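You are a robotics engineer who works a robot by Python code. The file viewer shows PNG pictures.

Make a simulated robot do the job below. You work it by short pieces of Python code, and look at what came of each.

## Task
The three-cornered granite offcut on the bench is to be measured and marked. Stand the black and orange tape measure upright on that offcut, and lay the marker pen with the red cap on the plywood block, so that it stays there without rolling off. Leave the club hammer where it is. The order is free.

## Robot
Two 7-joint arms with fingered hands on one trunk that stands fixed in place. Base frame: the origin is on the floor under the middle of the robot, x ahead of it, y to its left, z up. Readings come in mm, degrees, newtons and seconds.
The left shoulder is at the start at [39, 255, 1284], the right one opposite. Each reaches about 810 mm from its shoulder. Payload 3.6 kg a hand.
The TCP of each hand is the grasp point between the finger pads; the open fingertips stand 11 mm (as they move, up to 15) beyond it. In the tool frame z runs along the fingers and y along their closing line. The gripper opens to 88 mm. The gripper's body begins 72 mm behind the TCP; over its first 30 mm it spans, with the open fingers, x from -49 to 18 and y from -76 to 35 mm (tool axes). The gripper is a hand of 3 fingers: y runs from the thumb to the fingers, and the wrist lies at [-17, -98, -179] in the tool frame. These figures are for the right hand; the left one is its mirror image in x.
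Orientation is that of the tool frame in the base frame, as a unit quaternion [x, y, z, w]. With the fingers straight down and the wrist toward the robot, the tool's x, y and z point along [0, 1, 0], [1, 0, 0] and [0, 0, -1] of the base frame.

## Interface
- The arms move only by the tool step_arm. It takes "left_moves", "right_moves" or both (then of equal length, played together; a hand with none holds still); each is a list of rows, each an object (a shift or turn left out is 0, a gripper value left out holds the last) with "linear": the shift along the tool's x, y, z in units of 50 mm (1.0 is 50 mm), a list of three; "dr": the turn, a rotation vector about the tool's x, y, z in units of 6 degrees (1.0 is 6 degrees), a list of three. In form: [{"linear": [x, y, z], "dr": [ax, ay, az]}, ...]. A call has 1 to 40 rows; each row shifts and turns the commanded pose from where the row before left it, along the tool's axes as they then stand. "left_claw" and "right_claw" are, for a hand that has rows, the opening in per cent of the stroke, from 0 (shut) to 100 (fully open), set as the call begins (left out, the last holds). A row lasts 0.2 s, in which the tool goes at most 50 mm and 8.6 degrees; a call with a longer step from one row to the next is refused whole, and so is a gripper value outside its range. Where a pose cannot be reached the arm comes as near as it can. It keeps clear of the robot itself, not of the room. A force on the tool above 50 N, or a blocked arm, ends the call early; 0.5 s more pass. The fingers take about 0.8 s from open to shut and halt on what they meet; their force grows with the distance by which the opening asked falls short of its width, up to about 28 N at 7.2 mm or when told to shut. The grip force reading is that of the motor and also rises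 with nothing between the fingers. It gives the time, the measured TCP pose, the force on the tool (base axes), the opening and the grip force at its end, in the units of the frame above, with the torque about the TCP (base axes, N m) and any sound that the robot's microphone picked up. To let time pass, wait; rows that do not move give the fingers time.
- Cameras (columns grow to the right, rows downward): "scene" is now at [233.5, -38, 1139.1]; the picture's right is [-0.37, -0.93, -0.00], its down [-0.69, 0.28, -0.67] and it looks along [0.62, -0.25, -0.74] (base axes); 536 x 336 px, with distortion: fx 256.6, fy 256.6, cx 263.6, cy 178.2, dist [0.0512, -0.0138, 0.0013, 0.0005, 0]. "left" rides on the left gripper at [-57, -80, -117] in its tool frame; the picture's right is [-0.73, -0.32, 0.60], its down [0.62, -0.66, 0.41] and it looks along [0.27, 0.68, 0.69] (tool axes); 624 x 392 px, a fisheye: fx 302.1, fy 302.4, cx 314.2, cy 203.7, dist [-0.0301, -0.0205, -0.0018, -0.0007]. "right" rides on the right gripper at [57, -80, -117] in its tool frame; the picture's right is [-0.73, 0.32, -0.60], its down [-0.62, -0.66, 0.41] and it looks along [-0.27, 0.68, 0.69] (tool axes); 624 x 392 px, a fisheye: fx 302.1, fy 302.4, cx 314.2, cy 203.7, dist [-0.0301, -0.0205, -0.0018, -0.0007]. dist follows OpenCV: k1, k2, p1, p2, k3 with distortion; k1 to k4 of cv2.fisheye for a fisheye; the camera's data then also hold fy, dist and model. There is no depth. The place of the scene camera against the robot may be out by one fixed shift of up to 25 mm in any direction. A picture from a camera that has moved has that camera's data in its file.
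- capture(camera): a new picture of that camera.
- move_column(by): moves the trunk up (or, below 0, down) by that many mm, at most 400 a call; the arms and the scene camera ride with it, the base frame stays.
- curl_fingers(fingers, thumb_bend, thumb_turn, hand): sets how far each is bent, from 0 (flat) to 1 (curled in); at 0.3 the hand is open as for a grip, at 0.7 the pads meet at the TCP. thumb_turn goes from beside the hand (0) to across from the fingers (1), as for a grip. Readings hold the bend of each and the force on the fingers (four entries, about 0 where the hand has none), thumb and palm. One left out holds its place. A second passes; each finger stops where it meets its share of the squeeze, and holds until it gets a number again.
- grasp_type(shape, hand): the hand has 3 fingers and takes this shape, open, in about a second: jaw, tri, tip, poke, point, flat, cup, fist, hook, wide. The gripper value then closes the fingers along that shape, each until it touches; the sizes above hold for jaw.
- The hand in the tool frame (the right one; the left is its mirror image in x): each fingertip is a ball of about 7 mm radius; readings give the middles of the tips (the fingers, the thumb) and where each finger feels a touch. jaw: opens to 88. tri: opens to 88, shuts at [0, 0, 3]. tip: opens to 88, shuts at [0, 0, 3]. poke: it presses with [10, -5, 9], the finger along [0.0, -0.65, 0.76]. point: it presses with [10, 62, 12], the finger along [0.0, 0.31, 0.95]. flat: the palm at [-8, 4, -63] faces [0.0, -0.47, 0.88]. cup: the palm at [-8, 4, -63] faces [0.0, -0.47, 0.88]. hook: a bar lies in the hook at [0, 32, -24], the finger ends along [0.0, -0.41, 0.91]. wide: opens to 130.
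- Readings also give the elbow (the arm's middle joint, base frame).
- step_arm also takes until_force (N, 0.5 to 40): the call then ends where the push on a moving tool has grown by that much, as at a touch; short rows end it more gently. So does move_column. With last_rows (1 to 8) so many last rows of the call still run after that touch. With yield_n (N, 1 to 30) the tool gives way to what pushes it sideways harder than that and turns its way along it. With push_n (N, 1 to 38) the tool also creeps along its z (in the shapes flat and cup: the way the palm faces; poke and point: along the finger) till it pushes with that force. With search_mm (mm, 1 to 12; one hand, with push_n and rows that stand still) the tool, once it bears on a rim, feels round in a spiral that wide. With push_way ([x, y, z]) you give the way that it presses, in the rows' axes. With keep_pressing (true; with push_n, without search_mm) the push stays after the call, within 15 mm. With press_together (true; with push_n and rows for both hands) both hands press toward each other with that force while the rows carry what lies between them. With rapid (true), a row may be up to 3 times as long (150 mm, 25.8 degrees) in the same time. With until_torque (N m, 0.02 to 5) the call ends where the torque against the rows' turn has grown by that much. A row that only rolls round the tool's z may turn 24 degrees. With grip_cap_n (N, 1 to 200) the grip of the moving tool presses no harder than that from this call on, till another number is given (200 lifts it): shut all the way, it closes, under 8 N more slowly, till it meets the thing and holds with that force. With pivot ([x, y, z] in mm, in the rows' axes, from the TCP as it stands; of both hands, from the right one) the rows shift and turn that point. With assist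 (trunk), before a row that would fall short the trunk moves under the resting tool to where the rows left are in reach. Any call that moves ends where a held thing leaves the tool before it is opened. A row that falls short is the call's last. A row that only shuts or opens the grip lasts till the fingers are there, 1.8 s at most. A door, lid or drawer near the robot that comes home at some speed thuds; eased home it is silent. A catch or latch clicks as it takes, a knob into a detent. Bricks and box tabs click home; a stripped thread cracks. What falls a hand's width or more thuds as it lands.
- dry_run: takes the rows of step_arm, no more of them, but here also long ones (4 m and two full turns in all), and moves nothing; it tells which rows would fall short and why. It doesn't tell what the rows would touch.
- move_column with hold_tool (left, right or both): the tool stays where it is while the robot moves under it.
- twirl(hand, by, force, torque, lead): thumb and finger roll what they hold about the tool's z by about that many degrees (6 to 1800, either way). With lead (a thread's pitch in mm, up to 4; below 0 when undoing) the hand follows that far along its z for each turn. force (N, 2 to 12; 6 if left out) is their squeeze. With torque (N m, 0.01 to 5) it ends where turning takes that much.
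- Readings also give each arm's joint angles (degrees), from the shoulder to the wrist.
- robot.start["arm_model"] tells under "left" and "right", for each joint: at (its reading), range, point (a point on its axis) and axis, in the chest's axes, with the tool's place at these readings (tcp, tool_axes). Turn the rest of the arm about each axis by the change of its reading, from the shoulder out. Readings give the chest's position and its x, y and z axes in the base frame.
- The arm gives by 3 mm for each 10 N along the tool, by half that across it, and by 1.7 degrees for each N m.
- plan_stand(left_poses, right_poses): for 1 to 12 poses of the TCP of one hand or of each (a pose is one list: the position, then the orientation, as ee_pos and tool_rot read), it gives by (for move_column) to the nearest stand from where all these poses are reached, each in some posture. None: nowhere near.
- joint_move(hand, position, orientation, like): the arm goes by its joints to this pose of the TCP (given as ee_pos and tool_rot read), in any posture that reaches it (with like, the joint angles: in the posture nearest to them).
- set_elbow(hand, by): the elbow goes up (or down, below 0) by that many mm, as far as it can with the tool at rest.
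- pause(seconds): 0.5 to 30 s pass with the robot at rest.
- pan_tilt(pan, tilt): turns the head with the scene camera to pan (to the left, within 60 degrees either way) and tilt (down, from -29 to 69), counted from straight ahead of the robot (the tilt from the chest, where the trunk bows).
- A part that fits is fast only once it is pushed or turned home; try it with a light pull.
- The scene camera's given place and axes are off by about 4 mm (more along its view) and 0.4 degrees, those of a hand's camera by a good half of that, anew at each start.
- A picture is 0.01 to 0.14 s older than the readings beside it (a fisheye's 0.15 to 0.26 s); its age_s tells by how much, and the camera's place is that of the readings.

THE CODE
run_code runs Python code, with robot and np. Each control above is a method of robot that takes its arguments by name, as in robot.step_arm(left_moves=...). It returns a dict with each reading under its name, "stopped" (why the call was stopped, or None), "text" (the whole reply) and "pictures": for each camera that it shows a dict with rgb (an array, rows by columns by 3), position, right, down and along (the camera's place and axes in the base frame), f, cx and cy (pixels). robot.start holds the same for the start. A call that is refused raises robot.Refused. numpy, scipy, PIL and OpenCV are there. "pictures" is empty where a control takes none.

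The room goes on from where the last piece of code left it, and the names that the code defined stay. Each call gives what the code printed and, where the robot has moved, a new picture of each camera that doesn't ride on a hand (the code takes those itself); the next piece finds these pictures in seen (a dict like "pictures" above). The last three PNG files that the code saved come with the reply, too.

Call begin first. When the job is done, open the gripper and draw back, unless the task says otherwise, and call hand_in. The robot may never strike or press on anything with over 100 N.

Request:
begin()

```text
The code runs in /workdir/runs/start0.
clock: 0.0
left_ee_pos: [474.3, -45.4, 1114.7]
left_tool_rot: [0.707, 0.707, 0.0, -0.001]
left_force: [-0.1, 0.3, -0.4]
left_wrist_torque: [0.01, -0.04, 0.02]
left_opening: 87.7
left_grasp_force: 0.1
left_shape: jaw
left_bend: [0.3, 0.3, 0.97]
left_finger forces: [0.1, 0.0, 0.0, 0.1, 0.1, 0.0]
left_fingertips: [[-10.7, 51.5, 2.9], [10.4, 51.1, 3.1], [-0.3, -51.2, 1.2]]
left_joint angles: [54.8, -9.6, -47.5, 98.0, 5.1, -114.9, 50.2]
left_elbow: [293.4, 180.1, 1113.1]
right_ee_pos: [329.4, -485.5, 1043.7]
right_tool_rot: [0.707, 0.707, 0.0, -0.001]
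right_force: [-0.6, 0.3, 0.1]
right_wrist_torque: [0.02, 0.01, -0.02]
right_opening: 87.5
right_grasp_force: 0.0
right_shape: jaw
right_bend: [0.3, 0.3, 0.97]
right_finger forces: [0.0, 0.0, 0.1, 0.1, 0.0, 0.0]
right_fingertips: [[9.8, 51.0, 3.7], [-10.1, 51.1, 2.9], [-0.4, -51.7, 0.8]]
right_joint angles: [-36.9, 55.4, 47.9, 127.8, 63.8, -71.0, 10.3]
right_elbow: [-48.5, -523.2, 1147.4]
trunk travel left (down, up): [-426.0, 331.0]
chest position: [22.5, -1.4, 1284.0]
chest axes: [[0.9986, -0.0003, -0.0525], [0.0004, 1.0, 0.0016], [0.0525, -0.0016, 0.9986]]
head pan, tilt: [-21.9, 47.6]
at 0 s; pictures: scene
```

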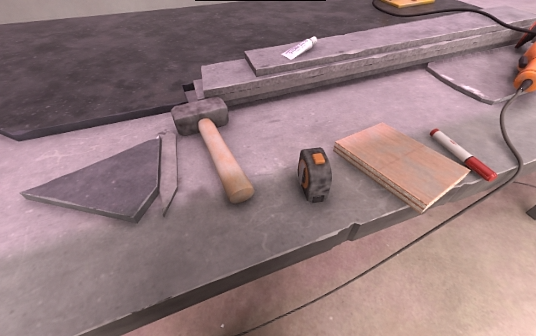

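```python
import cv2, json
from PIL import Image
print(robot.start.keys())
print(robot.start['arm_model'])
def save(p,name,s=2):
    im=Image.fromarray(np.asarray(p['rgb']).astype(np.uint8))
    im=im.resize((im.width*s,im.height*s),Image.BICUBIC); im.save(name)
for c in ['scene','left','right']:
    r=robot.capture(camera=c)
    p=r['pictures'][c]
    print(c,{k:v for k,v in p.items() if k!='rgb'})
    save(p,c+'.png',3 if c=='scene' else 2)
print(r['text'])
```

```text
dict_keys(['stopped', 'text', 'clock', 'left_ee_pos', 'left_tool_rot', 'left_force', 'left_wrist_torque', 'left_opening', 'left_grasp_force', 'left_shape', 'left_bend', 'left_finger forces', 'left_fingertips', 'left_joint angles', 'left_elbow', 'right_ee_pos', 'right_tool_rot', 'right_force', 'right_wrist_torque', 'right_opening', 'right_grasp_force', 'right_shape', 'right_bend', 'right_finger forces', 'right_fingertips', 'right_joint angles', 'right_elbow', 'trunk travel left (down, up)', 'chest position', 'chest axes', 'head pan, tilt', 'pictures', 'arm_model'])
{'left': {'at': [54.78, -9.57, -47.52, 98.05, 5.09, -114.94, 50.25], 'range': [[-66.0, 170.0], [-23.0, 147.0], [-147.0, 147.0], [2.0, 144.0], [-164.0, 164.0], [-115.0, 115.0], [-172.0, 172.0]], 'point': [[17.3, 188.6, 0.4], [17.3, 256.6, 0.3], [92.8, 241.0, -52.7], [277.4, 183.3, -158.3], [317.7, 111.4, -107.9], [351.5, -24.9, 28.7], [386.9, -25.0, -13.4]], 'axis': [[-0.0001, -1.0, 0.0016], [0.5751, 0.0012, 0.8181], [-0.8067, 0.1672, 0.5668], [-0.516, -0.6667, -0.5378], [-0.1722, 0.6957, -0.6974], [-0.5885, -0.6404, -0.4936], [-0.6437, 0.0017, 0.7653]], 'slides': [False, False, False, False, False, False, False], 'tcp': [458.7, -42.0, -144.7], 'tool_axes': [[0.0002, 1.0, -0.002], [0.9986, -0.0001, 0.0535], [0.0535, -0.002, -0.9986]]}, 'right':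 {'at': [-36.88, 55.4, 47.9, 127.77, 63.79, -70.96, 10.34], 'range': [[-66.0, 170.0], [-23.0, 147.0], [-147.0, 147.0], [2.0, 144.0], [-164.0, 164.0], [-115.0, 115.0], [-172.0, 172.0]], 'point': [[17.3, -184.6, 1.0], [17.3, -252.6, 1.1], [-14.5, -329.7, -41.3], [-62.5, -521.9, -137.8], [30.8, -532.6, -114.6], [211.3, -499.0, -46.5], [246.6, -499.1, -88.6]], 'axis': [[-0.0001, -1.0, 0.0016], [-0.8012, 0.001, 0.5984], [-0.3399, -0.8238, -0.4537], [-0.2642, -0.3793, 0.8867], [0.9217, 0.1715, 0.348], [0.1381, -0.9833, 0.1187], [0.6434, -0.002, -0.7656]], 'slides': [False, False, False, False, False, False, False], 'tcp': [318.4, -482.7, -220.0], 'tool_axes': [[-0.0007, 1.0, -0.0032], [0.9986, 0.0009, 0.0531], [0.0531, -0.0032, -0.9986]]}}
scene {'position': array([ 233.5,  -38. , 1139.1]), 'right': array([-3.734e-01, -9.277e-01, -7.000e-04]), 'down': array([-0.6863,  0.2768, -0.6726]), 'along': array([ 0.6241, -0.2507, -0.74  ]), 'f': 256.6, 'cx': 263.6, 'cy': 178.2, 'fy': 256.6, 'dist': array([ 0.0512, -0.0138,  0.0013,  0.0005,  0.    ]), 'model': 'radial', 'age_s': 0.042}
left {'position': array([ 395. , -101.7, 1231.1]), 'right': array([-0.3182, -0.7344, -0.5996]), 'down': array([-0.6663,  0.6231, -0.4096]), 'along': array([ 0.6744,  0.2692, -0.6876]), 'f': 302.1, 'cx': 314.2, 'cy': 203.7, 'fy': 302.4, 'dist': array([-0.0301, -0.0205, -0.0018, -0.0007]), 'model': 'fisheye', 'age_s': 0.211}
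right {'position': array([ 251.9, -429.7, 1160.4]), 'right': array([ 0.3202, -0.7356,  0.597 ]), 'down': array([-0.665 , -0.6233, -0.4113]), 'along': array([ 0.6748, -0.2653, -0.6887]), 'f': 302.1, 'cx': 314.2, 'cy': 203.7, 'fy': 302.4, 'dist': array([-0.0301, -0.0205, -0.0018, -0.0007]), 'model': 'fisheye', 'age_s': 0.173}
taken
at 0 s; pictures: scene.png, left.png, right.png
```

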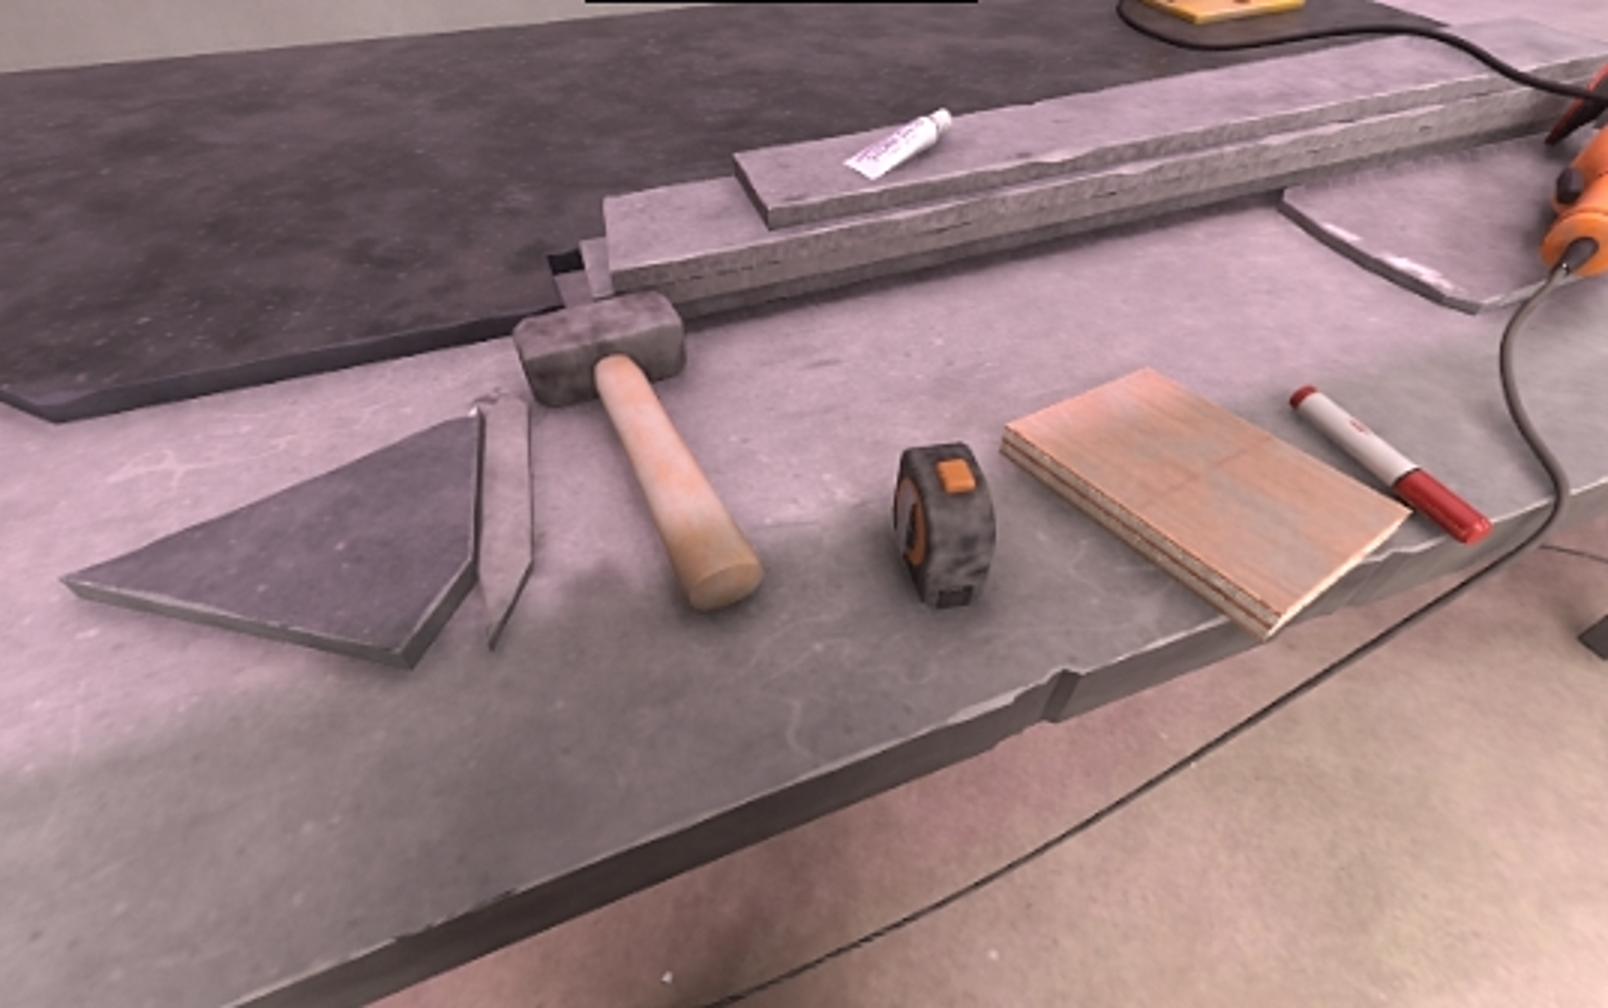

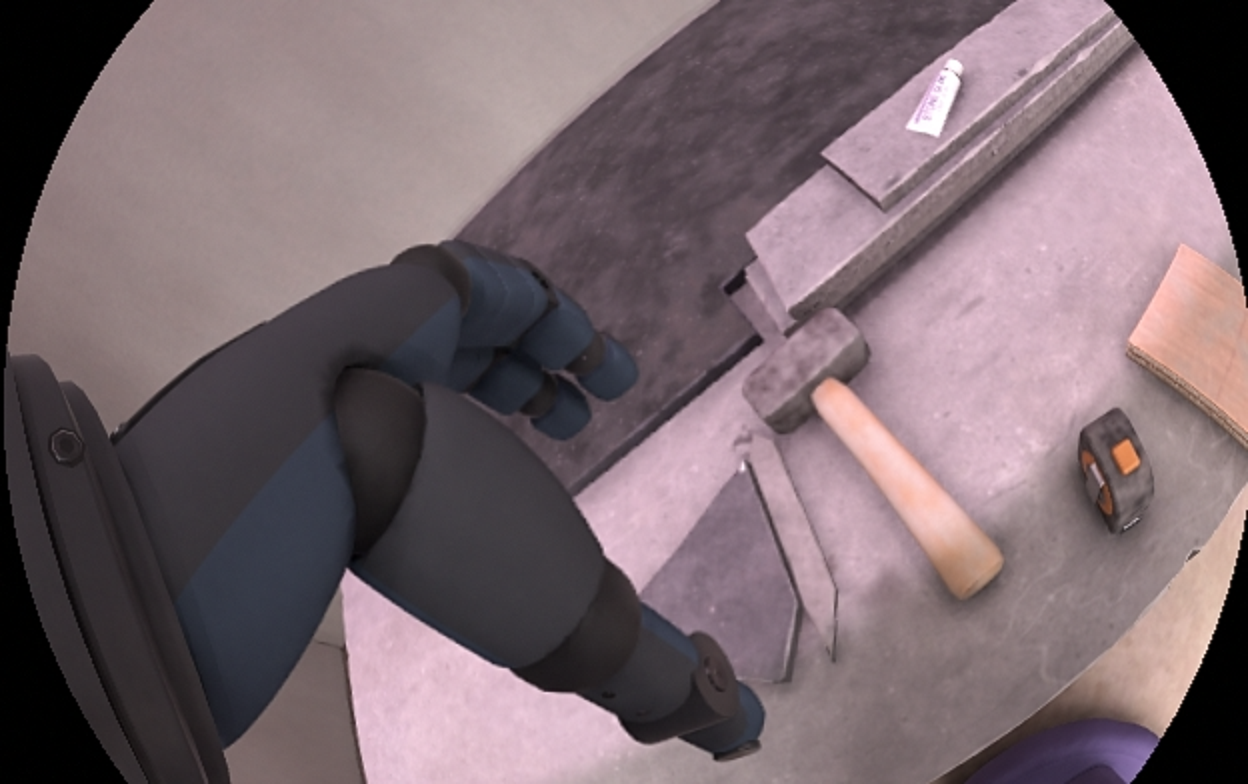

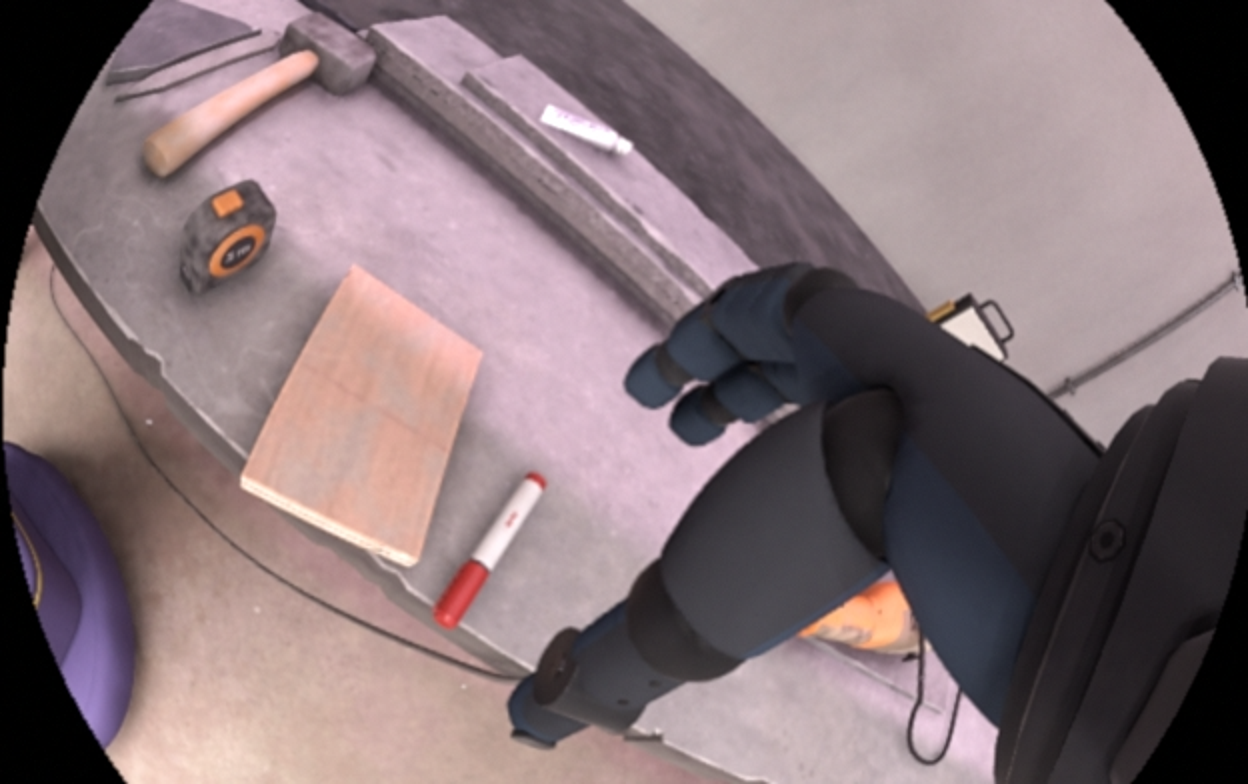

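```python
from scipy.spatial.transform import Rotation as Rot
P0={c:robot.capture(camera=c)['pictures'][c] for c in ['scene','left','right']}
def Kof(p): return np.array([[p['f'],0,p['cx']],[0,p['fy'],p['cy']],[0,0,1.]])
def Rof(p): return np.array([p['right'],p['down'],p['along']]).T
def ray(p,u,v):
    pt=np.array([[[u,v]]],float)
    if p['model']=='fisheye': n=cv2.fisheye.undistortPoints(pt,Kof(p),np.array(p['dist'],float))[0,0]
    else: n=cv2.undistortPoints(pt,Kof(p),np.array(p['dist'],float))[0,0]
    d=Rof(p)@np.array([n[0],n[1],1.]); return np.array(p['position'],float),d/np.linalg.norm(d)
def proj(p,X):
    X=np.atleast_2d(np.array(X,float)); c=(X-p['position'])@Rof(p)
    if p['model']=='fisheye':
        r=np.hypot(c[:,0],c[:,1]); th=np.arctan2(r,c[:,2]); k=p['dist']
        td=th*(1+k[0]*th**2+k[1]*th**4+k[2]*th**6+k[3]*th**8)
        return np.c_[p['f']*td*c[:,0]/r+p['cx'],p['fy']*td*c[:,1]/r+p['cy']]
    return cv2.projectPoints(c.reshape(-1,1,3),np.zeros(3),np.zeros(3),Kof(p),np.array(p['dist'],float))[0].reshape(-1,2)
def tri(obs):
    A=np.zeros((3,3));b=np.zeros(3);rs=[]
    for p,u,v in obs:
        o,d=ray(p,u,v);M=np.eye(3)-np.outer(d,d);A+=M;b+=M@o;rs.append((o,M))
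    X=np.linalg.solve(A,b); return X.round(1),[round(float(np.linalg.norm(M@(X-o))),1) for o,M in rs]
def onz(p,u,v,z):
    o,d=ray(p,u,v); return (o+d*(z-o[2])/d[2]).round(1)
def S(u,v,s=3): return (P0['scene'],(u+.5)/s-.5,(v+.5)/s-.5)
def L(u,v,s=2): return (P0['left'],(u+.5)/s-.5,(v+.5)/s-.5)
def R(u,v,s=2): return (P0['right'],(u+.5)/s-.5,(v+.5)/s-.5)
pts={'tapebtn':[S(955,475),L(1126,456),R(228,203)],
'ply_farleft':[S(1005,426),L(1129,342),R(352,266)],
'ply_farright':[S(1148,367),L(1182,244),R(483,352)],
'glue':[S(942,119),L(954,67),R(624,147)],
'hammerend':[S(725,585),L(980,577),R(153,158)],
'slabcorner':[S(770,210),L(882,200),R(465,75)],
'tri_near':[S(402,651),L(786,680),R(108,72)],
}
for k,o in pts.items(): print(k,'all',tri(o),'LR',tri(o[1:]),'SL',tri(o[:2]),'SR',tri([o[0],o[2]]))
for k,o in {'plynl':[S(1281,616),R(243,476)],'plynr':[S(1412,512),R(416,558)],'penend':[S(1300,395),R(537,480)],'pencap':[S(1478,530),R(446,618)]}.items(): print(k,tri(o))
```

```text
tapebtn all (array([ 464.9, -233.2,  856. ]), [13.3, 7.7, 7.1]) LR (array([ 459.6, -237.1,  851.7]), [1.7, 1.7]) SL (array([ 455.1, -218.8,  883.5]), [6.3, 6.3]) SR (array([ 473.2, -232.2,  850.3]), [9.1, 9.1])
ply_farleft all (array([ 531.1, -316.7,  810.7]), [14.3, 7.1, 8.0]) LR (array([ 525.8, -320.7,  806. ]), [0.3, 0.3]) SL (array([ 516.1, -294.9,  843.6]), [6.2, 6.2]) SR (array([ 540.4, -317. ,  804.3]), [10.4, 10.4])
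ply_farright all (array([ 545.7, -436.3,  814.4]), [13.0, 6.3, 7.4]) LR (array([ 541.5, -440. ,  808.7]), [0.7, 0.7]) SL (array([ 529.1, -404.2,  847. ]), [4.1, 4.1]) SR (array([ 554.2, -439.4,  809.2]), [9.6, 9.6])
glue all (array([ 805.5, -408.9,  886.8]), [15.8, 6.1, 10.2]) LR (array([ 803.8, -413.4,  879. ]), [1.8, 1.8]) SL (array([ 755.2, -370.9,  923.3]), [4.7, 4.7]) SR (array([ 819.1, -410.8,  883.1]), [12.4, 12.4])
hammerend all (array([ 481.5, -109.3,  802.5]), [14.0, 7.3, 7.6]) LR (array([ 476.5, -113.3,  797.7]), [0.7, 0.7]) SL (array([ 471.5, -104.9,  832. ]), [7.4, 7.4]) SR (array([ 490.2, -105. ,  795.1]), [9.8, 9.8])
slabcorner all (array([ 755.2, -242. ,  864.3]), [16.8, 6.8, 10.9]) LR (array([ 752. , -246.6,  857. ]), [2.7, 2.7]) SL (array([ 717.2, -224.7,  898.6]), [7.6, 7.6]) SR (array([ 768.2, -239.6,  859.6]), [13.1, 13.1])
tri_near all (array([502.2,  52.1, 803.3]), [14.8, 9.0, 7.2]) LR (array([497.9,  46.6, 799.2]), [2.6, 2.6]) SL (array([488.8,  45.3, 833.4]), [9.0, 9.0]) SR (array([516.1,  64.5, 791.5]), [8.8, 8.8])
plynl (array([ 358.9, -366. ,  806.5]), [6.3, 6.3])
plynr (array([ 385.7, -481.1,  814.1]), [6.2, 6.2])
penend (array([ 501.3, -529.4,  796.8]), [9.1, 9.1])
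pencap (array([ 367.5, -518.4,  802.8]), [6.0, 6.0])
at 0 s; pictures: none, as the robot has not moved
```

```python
from scipy.optimize import least_squares
def res(x):
    out=[]
    for k,o in pts.items():
        X,_=tri(o[1:])
        p=dict(P0['scene']);p['position']=P0['scene']['position']+x[:3]
        out+=list(proj(p,X)[0]-np.array(o[0][1:]))
    return np.array(out)
s=least_squares(res,np.zeros(3),diff_step=None);print(s.x,s.fun.round(1))
SH=s.x.copy()
def fix(p):
    if p['model']!='fisheye':
        p=dict(p);p['position']=np.array(p['position'])+SH
    return p
P0['scene']=fix(P0['scene'])
for k,o in {'plynl':[S(1281,616),R(243,476)],'plynr':[S(1412,512),R(416,558)],'penend':[S(1300,395),R(537,480)],'pencap':[S(1478,530),R(446,618)],
'trifar':[S(474,414),L(745,465),R(258,31)],'trimid':[S(470,555),L(797,597)]}.items(): print(k,tri(o))
print(onz(*S(62,579),800),onz(*S(402,651),800),onz(*S(470,555),800),onz(*S(474,414),800))
def crop(p,box,name,s=6):
    im=Image.fromarray(np.asarray(p['rgb']).astype(np.uint8)).crop(box)
    im.resize((im.width*s,im.height*s),Image.BICUBIC).save(name)
crop(P0['scene'],(270,110,520,230),'a.png',6)
crop(P0['scene'],(10,90,270,240),'b.png',6)
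crop(P0['right'],(60,70,300,330),'c.png',4)
```

```text
[-10.03772679 -13.5531418  -17.46541364] [ 0.6 -0.6  1.1 -0.1  0.4 -0.5 -1.   1.1 -0.7  0.4 -0.   1.2 -0.4 -0.8]
plynl (array([ 351.5, -366.7,  803.6]), [1.6, 1.6])
plynr (array([ 379.3, -482.5,  807.7]), [2.0, 2.0])
penend (array([ 492.9, -530.4,  792.3]), [0.5, 0.5])
pencap (array([ 361.8, -520.6,  795. ]), [1.8, 1.8])
trifar (array([682.5,  -6.5, 791.6]), [1.0, 2.3, 1.5])
trimid (array([548.4,   9.1, 799.3]), [0.6, 0.6])
[609.4 204.  800. ] [495.5  45.9 800. ] [547.5   8.4 800. ] [672.1  -8.1 800. ]
at 0 s; pictures: a.png, b.png, c.png
```

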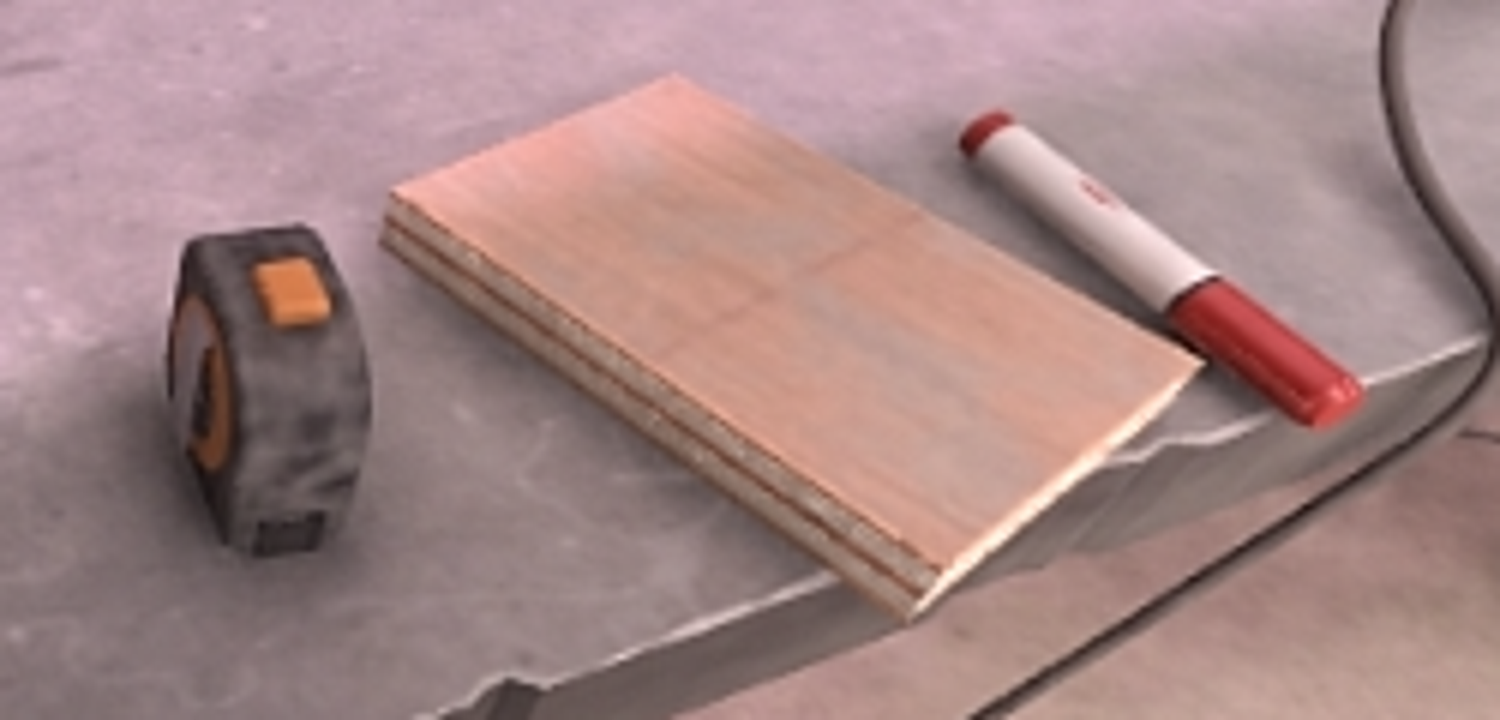

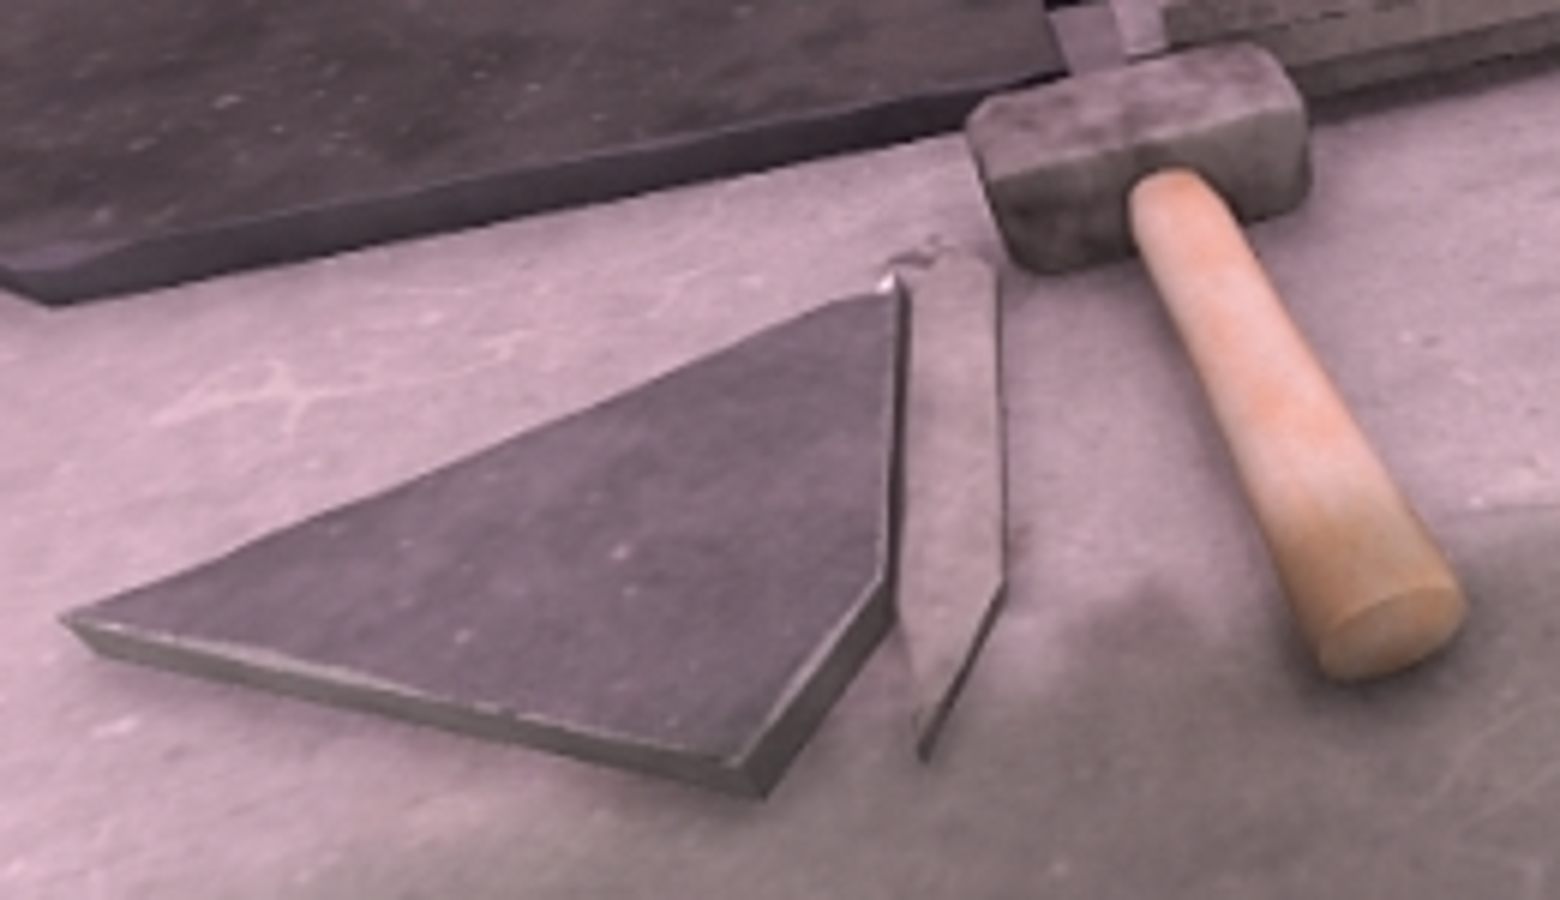

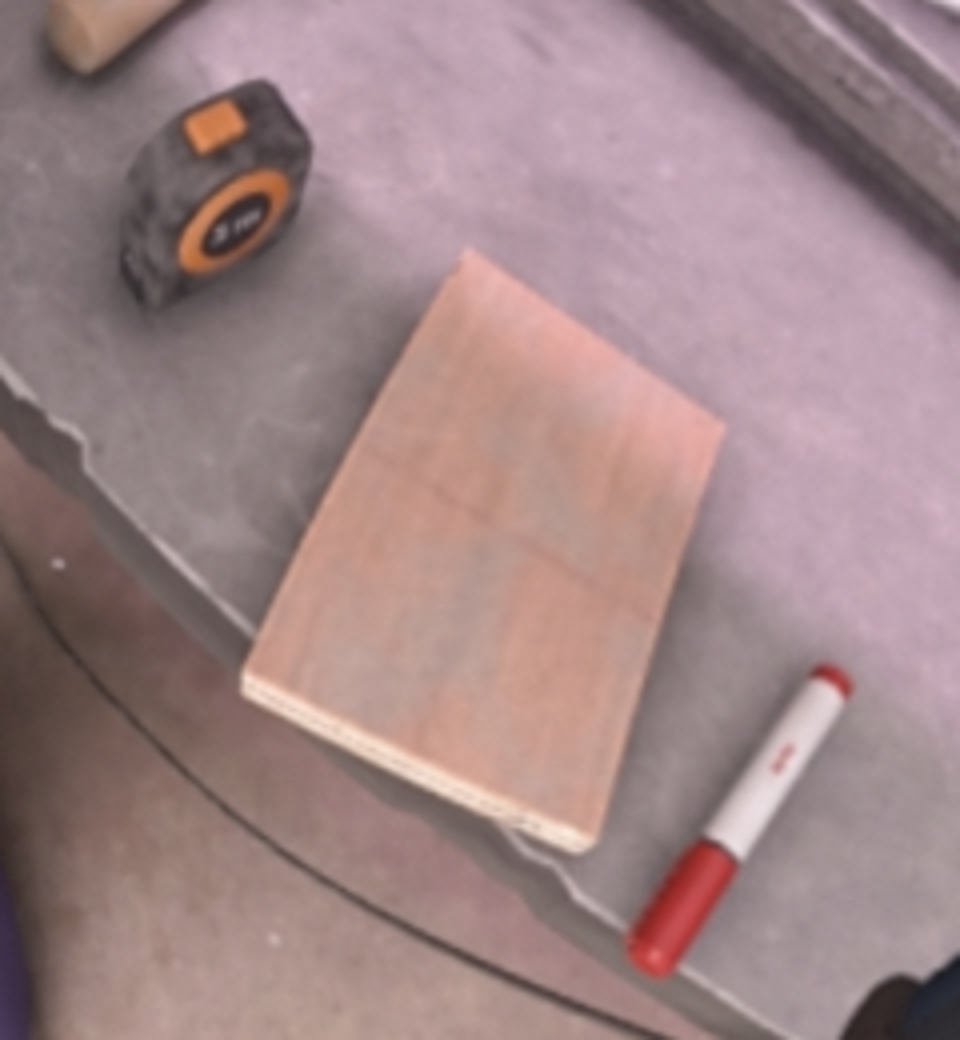

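```python
for n,(pa,ti) in {'a':(-55,38),'b':(30,40),'c':(0,25)}.items():
    r=robot.pan_tilt(pan=pa,tilt=ti)
    p=robot.capture(camera='scene')['pictures']['scene'];print({k:v for k,v in p.items() if k!='rgb'})
    P0['s'+n]=fix(p)
    save(p,n+'.png',3)
r=robot.pan_tilt(pan=-21.9,tilt=47.6);print(r['text'])
```

```text
{'position': array([ 205.1,  -89.4, 1156.1]), 'right': array([-8.187e-01, -5.742e-01,  8.000e-04]), 'down': array([-0.3554,  0.5056, -0.7862]), 'along': array([ 0.451 , -0.6439, -0.618 ]), 'f': 256.6, 'cx': 263.6, 'cy': 178.2, 'fy': 256.6, 'dist': array([ 0.0512, -0.0138,  0.0013,  0.0005,  0.    ]), 'model': 'radial', 'age_s': 0.035}
{'position': array([ 234.8,   50.8, 1152.7]), 'right': array([ 0.4997, -0.8662, -0.0024]), 'down': array([-0.5577, -0.3196, -0.766 ]), 'along': array([ 0.6628,  0.3841, -0.6428]), 'f': 256.6, 'cx': 263.6, 'cy': 178.2, 'fy': 256.6, 'dist': array([ 0.0512, -0.0138,  0.0013,  0.0005,  0.    ]), 'model': 'radial', 'age_s': 0.03}
{'position': array([ 259.7,   -1.6, 1181.6]), 'right': array([ 0.0025, -1.    , -0.0016]), 'down': array([-4.244e-01,  4.000e-04, -9.055e-01]), 'along': array([ 0.9055,  0.0029, -0.4244]), 'f': 256.6, 'cx': 263.6, 'cy': 178.2, 'fy': 256.6, 'dist': array([ 0.0512, -0.0138,  0.0013,  0.0005,  0.    ]), 'model': 'radial', 'age_s': 0.016}
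clock: 6.0
left_ee_pos: [474.0, -44.9, 1114.4]
left_tool_rot: [0.707, 0.707, 0.0, -0.001]
left_force: [0.0, -0.5, -0.5]
left_wrist_torque: [-0.01, 0.01, 0.01]
left_opening: 87.7
left_grasp_force: 0.0
left_shape: jaw
left_bend: [0.3, 0.3, 0.97]
left_finger forces: [0.0, 0.1, 0.0, 0.0, 0.0, 0.0]
left_fingertips: [[-10.7, 51.5, 2.9], [10.4, 51.1, 3.1], [-0.3, -51.2, 1.2]]
left_joint angles: [54.7, -9.5, -47.5, 98.1, 5.1, -115.0, 50.2]
left_elbow: [291.1, 184.2, 1109.8]
right_ee_pos: [329.4, -485.4, 1043.4]
right_tool_rot: [0.707, 0.707, 0.0, -0.002]
right_force: [-0.2, -0.3, -1.1]
right_wrist_torque: [-0.03, -0.01, 0.02]
right_opening: 87.5
right_grasp_force: 0.0
right_shape: jaw
right_bend: [0.3, 0.3, 0.97]
right_finger forces: [0.0, 0.1, 0.0, 0.0, 0.1, 0.0]
right_fingertips: [[9.8, 51.0, 3.7], [-10.1, 51.1, 2.9], [-0.4, -51.7, 0.8]]
right_joint angles: [-36.9, 55.4, 47.9, 127.7, 63.8, -71.0, 10.3]
right_elbow: [-46.7, -519.6, 1150.2]
trunk travel left (down, up): [-426.0, 331.0]
chest position: [22.5, -1.4, 1284.0]
chest axes: [[0.9986, 0.0001, -0.0525], [0.0, 1.0, 0.0016], [0.0525, -0.0016, 0.9986]]
head pan, tilt: [-21.9, 47.6]
at 6 s; pictures: scene, a.png, b.png, c.png
```

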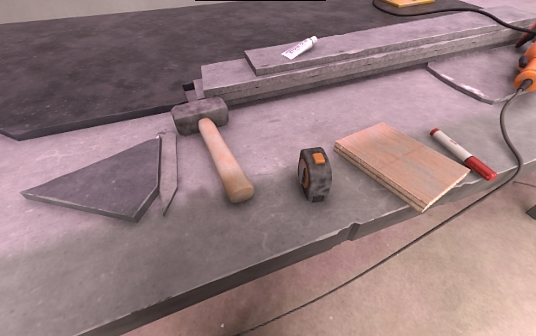

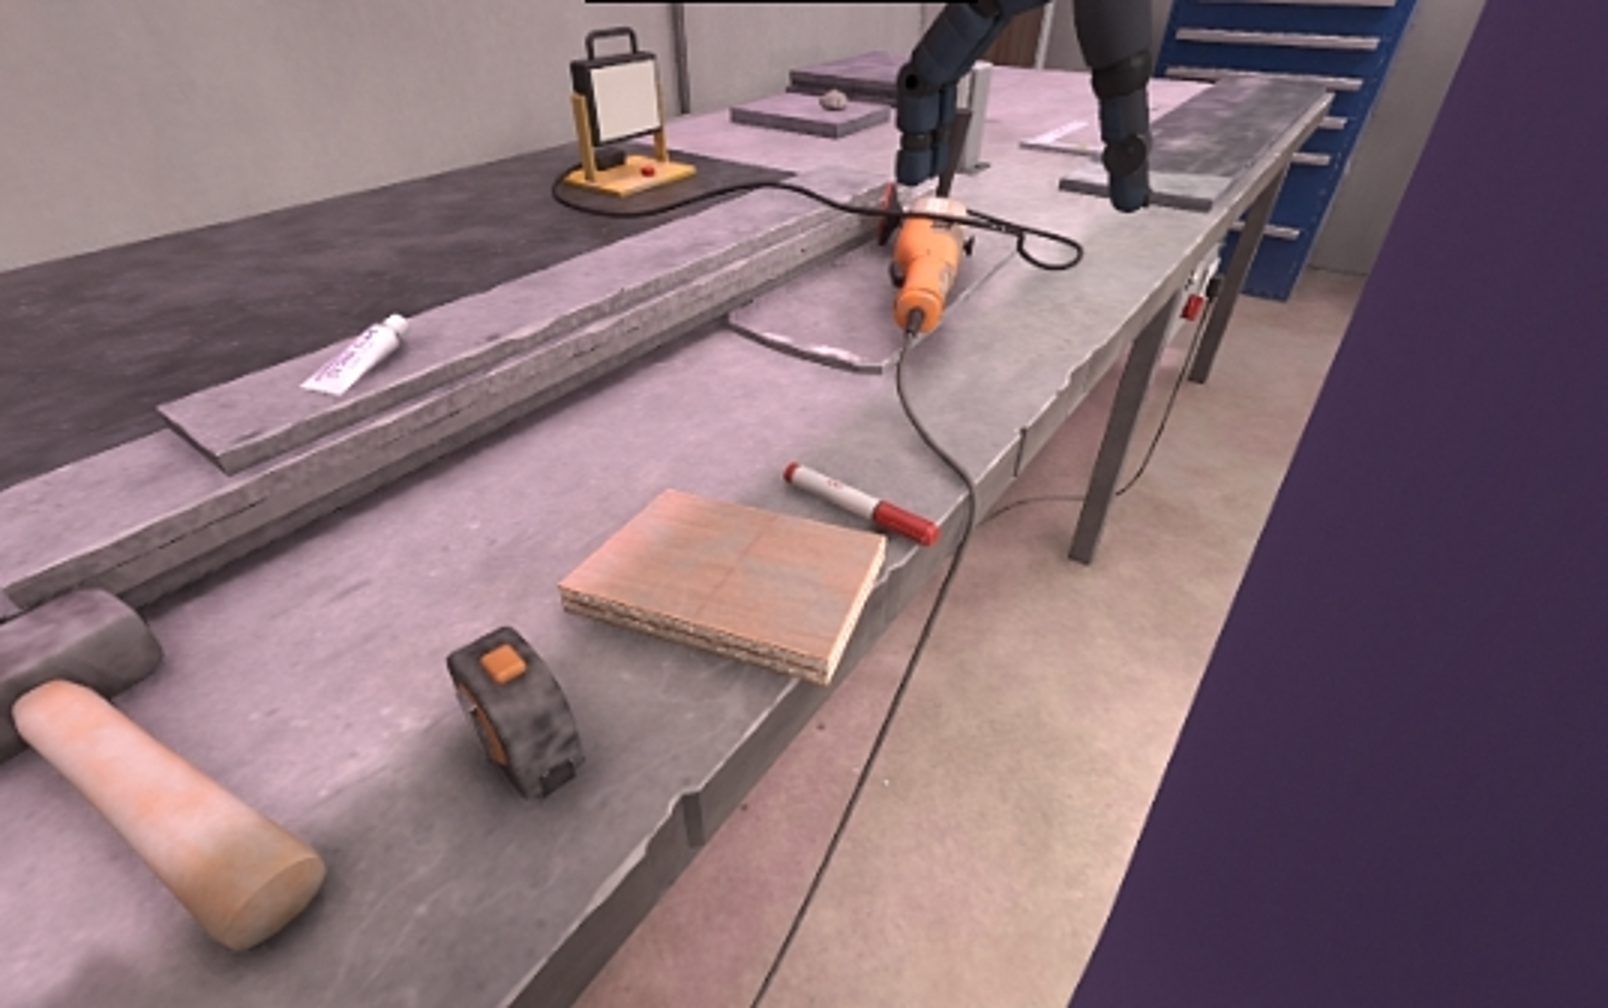

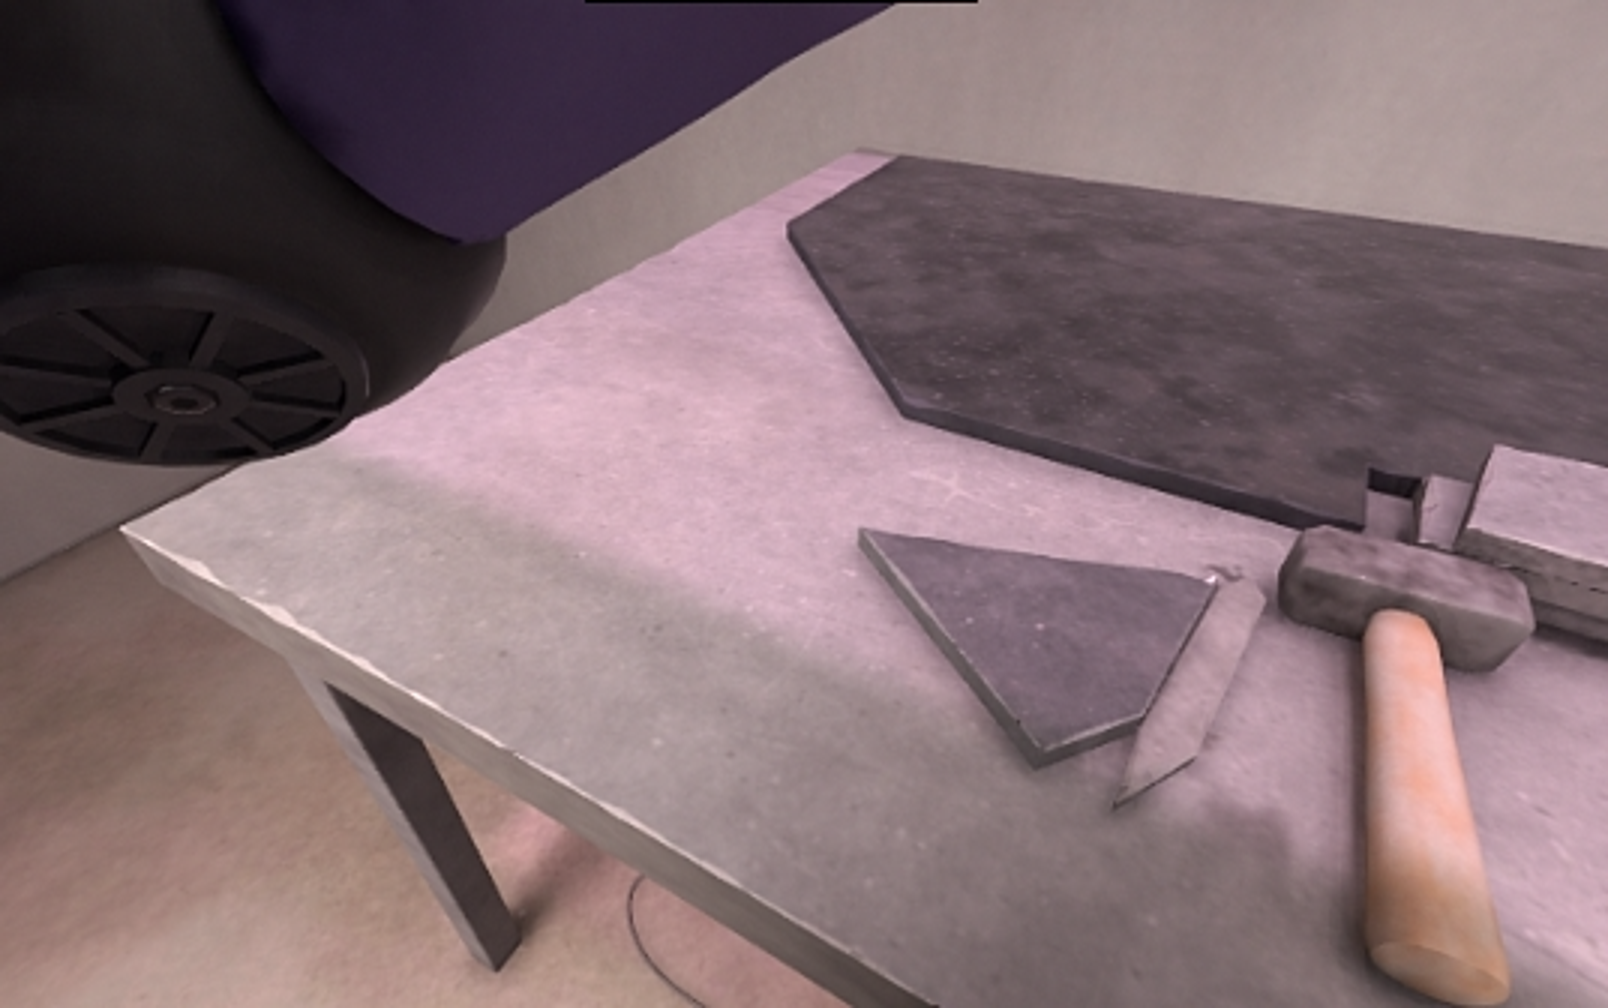

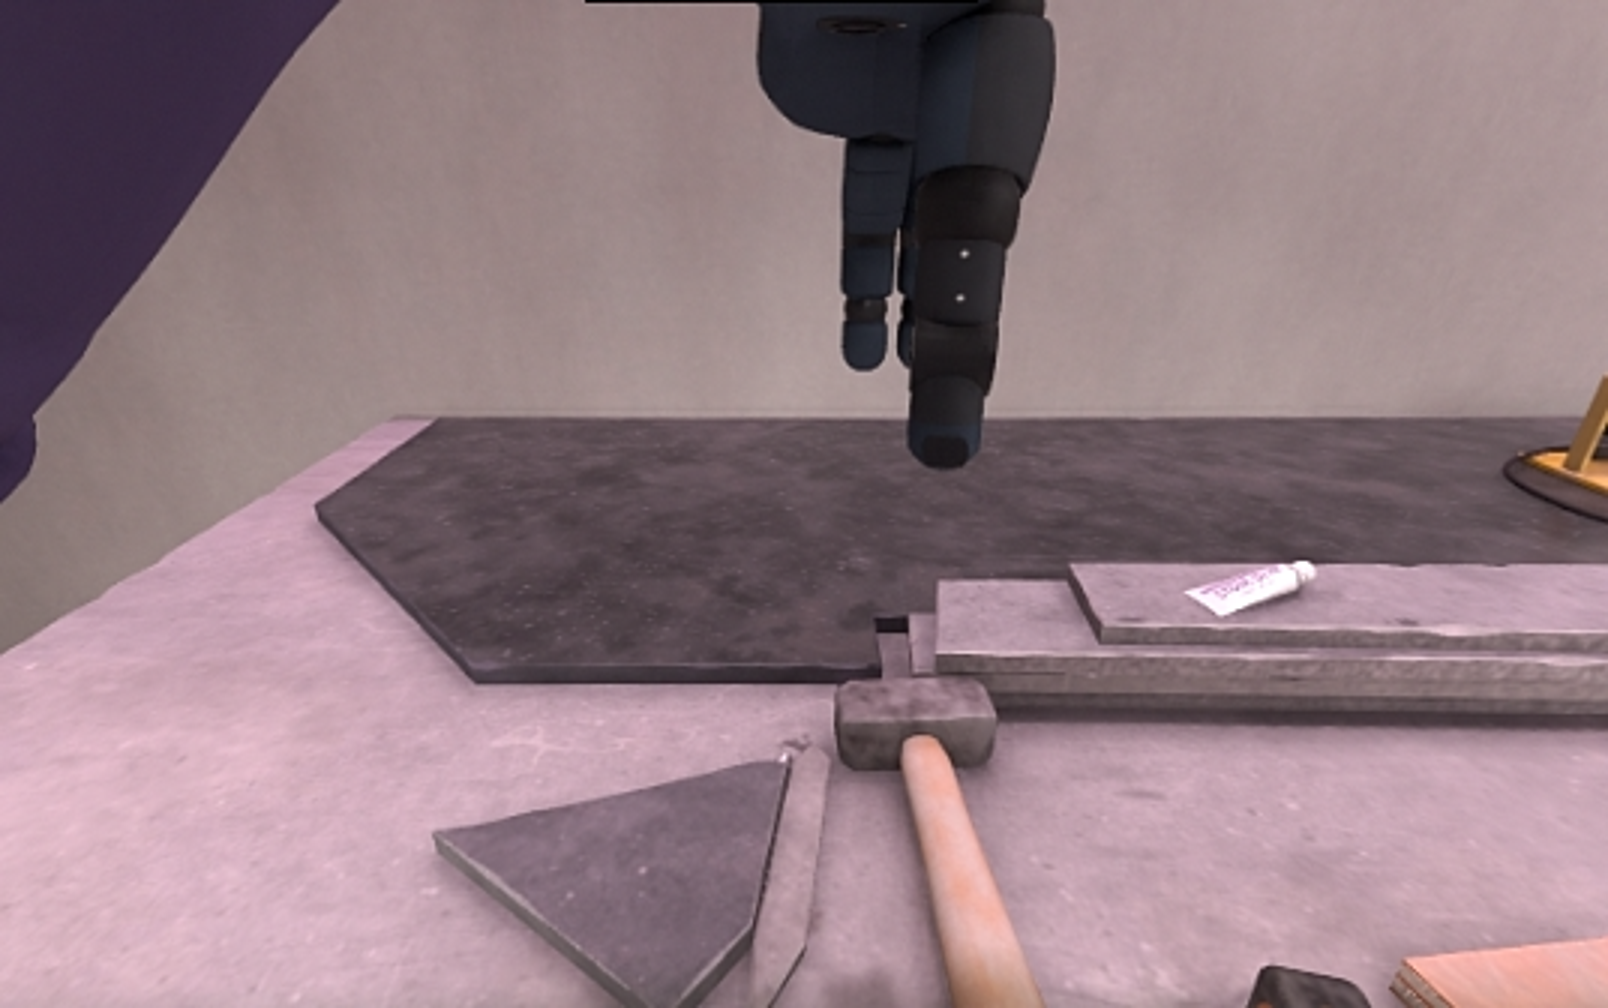

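```python
ST=r
def upd(r):
    global ST
    if 'right_ee_pos' in r: ST=r
    return r
def pose(h): return np.array(ST[h+'_ee_pos'],float),Rot.from_quat(ST[h+'_tool_rot'])
def down(yaw,tilt=0,roll=0):
    # yaw: heading of tool y; tilt about the tool x; roll about tool y
    a=np.radians(yaw);y=np.array([np.cos(a),np.sin(a),0]);z=np.array([0,0,-1.]);x=np.cross(y,z)
    return Rot.from_matrix(np.c_[x,y,z])*Rot.from_euler('x',tilt,degrees=True)*Rot.from_euler('y',roll,degrees=True)
def rows(p0,R0,p1,R1,step=30,astep=6,n=None):
    p0=np.array(p0,float);p1=np.array(p1,float);rv=(R0.inv()*R1).as_rotvec()
    if n is None: n=int(max(1,np.ceil(np.linalg.norm(p1-p0)/step),np.ceil(np.degrees(np.linalg.norm(rv))/astep)))
    out=[]
    for i in range(n):
        Ri=R0*Rot.from_rotvec(rv*i/n)
        out.append({'linear':[float(v) for v in Ri.inv().apply((p1-p0)/n)/50],'dr':[float(v) for v in np.degrees(rv)/n/6]})
    return out
def brief(r,h):
    print(h,'pos',r[h+'_ee_pos'],'rot',r[h+'_tool_rot'],'F',r[h+'_force'],'T',r[h+'_wrist_torque'],'open',r[h+'_opening'],'gf',r[h+'_grasp_force'],'ff',r[h+'_finger forces'],'stop',r['stopped'],'t',r['clock'])
    for l in r['text'].split('\n'):
        if not l.startswith(('left_','right_','clock','trunk travel','chest','head pan')): print('   >',l)
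def go(h,p,Rr=None,step=30,astep=6,claw=None,n=None,**kw):
    p0,R0=pose(h)
    if Rr is None: Rr=R0
    a={h+'_moves':rows(p0,R0,p,Rr,step,astep,n)}
    if claw is not None: a[h+'_claw']=claw
    r=upd(robot.step_arm(**a,**kw));brief(r,h);return r
def dry(h,ps):
    p0,R0=pose(h);rs=[]
    for p,Rr in ps:
        rs+=rows(p0,R0,p,Rr,49,8.5);p0,R0=p,Rr
    print(len(rs),robot.dry_run(**{h+'_moves':rs})['text'])
def cap(c): return fix(robot.capture(camera=c)['pictures'][c])
print(down(0).as_quat())
dry('left',[([430,330,1080],down(-20))])
PL=lambda p,Rr: list(map(float,p))+list(map(float,Rr.as_quat()))
print(robot.plan_stand(right_poses=[PL([475,-240,825],down(65)),PL([590,70,840],down(65)),PL([590,70,930],down(65)),PL([428,-525,797],down(86)),PL([450,-402,817],down(104))])['text'])
print(robot.plan_stand(right_poses=[PL([428,-525,797],down(86)),PL([450,-402,817],down(104))])['text'])
for uv in [(903,452),(964,443),(935,605),(975,600),(914,575)]: print(uv,onz(*S(*uv),850),onz(*S(*uv),787))
```

```text
[0.70710678 0.70710678 0.         0.        ]
8 every row is in reach
left fingertips at the last pose, as now bent (base frame): [[474.0, 304.0, 1077.0], [481.0, 322.0, 1077.0], [382.0, 348.0, 1079.0]]
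by: -300.0
by: -300.0
(903, 452) [ 486.  -220.3  850. ] [ 546.8 -259.5  787. ]
(964, 443) [ 480.2 -253.7  850. ] [ 539.7 -300.6  787. ]
(935, 605) [ 390.8 -186.6  850. ] [ 429.6 -217.9  787. ]
(975, 600) [ 386.7 -204.3  850. ] [ 424.5 -239.7  787. ]
(914, 575) [ 409.3 -186.1  850. ] [ 452.4 -217.3  787. ]
at 6 s; pictures: scene
```

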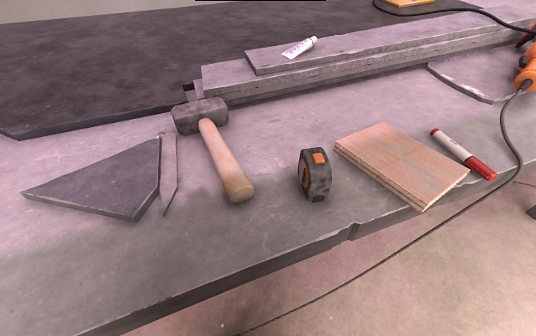

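```python
go('left',[430,330,1114],down(-20))
for nm,p,Rr in [('tape',[465,-237,825],down(75)),('place',[590,70,840],down(65)),('place30',[590,70,840],down(30)),('pen',[428,-525,797],down(86)),('pen-',[428,-525,797],down(-94)),('block',[450,-402,817],down(104)),('block86',[450,-402,817],down(86))]:
    print(nm,robot.plan_stand(right_poses=[PL(p,Rr)])['text'])
for nm,p,Rr in [('tape',[465,-237,825],down(-105)),('place',[590,70,840],down(-65)),('place30',[590,70,840],down(-30))]:
    print('L',nm,robot.plan_stand(left_poses=[PL(p,Rr)])['text'])
dry('right',[([428,-525,950],down(86)),([428,-525,797],down(86))])
dry('right',[([465,-237,950],down(75)),([465,-237,825],down(75))])
```

```text
left pos [433.0, 332.1, 1113.0] rot [0.821, 0.571, 0.001, 0.001] F [-0.2, -0.8, 1.0] T [0.0, 0.0, -0.01] open 87.7 gf 0.1 ff [0.0, 0.0, 0.0, 0.0, 0.1, 0.0] stop None t 9.1
   > left joints allow a turn about the tool's z of: [200.0, -150.0]
tape by: -100.0
place by: -300.0
place30 by: -300.0
pen by: -300.0
pen- by: -100.0
block by: -200.0
block86 by: -200.0
L tape by: -400.0
L place by: -200.0
L place30 by: -200.0
15 right hand would fall short: row 15 (row 15: the arm is stretched; short by 37.0 mm and 0.0 degrees; the last pose is in reach with the trunk moved by -150.0 mm; with assist the robot looks for a place from which the rows are in reach)
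right fingertips at the last pose, as now bent (base frame): [[421.0, -474.0, 795.0], [441.0, -475.0, 796.0], [424.0, -576.0, 798.0]]
12 every row is in reach
right fingertips at the last pose, as now bent (base frame): [[468.0, -185.0, 822.0], [487.0, -190.0, 822.0], [451.0, -286.0, 824.0]]
at 9 s; pictures: scene
```

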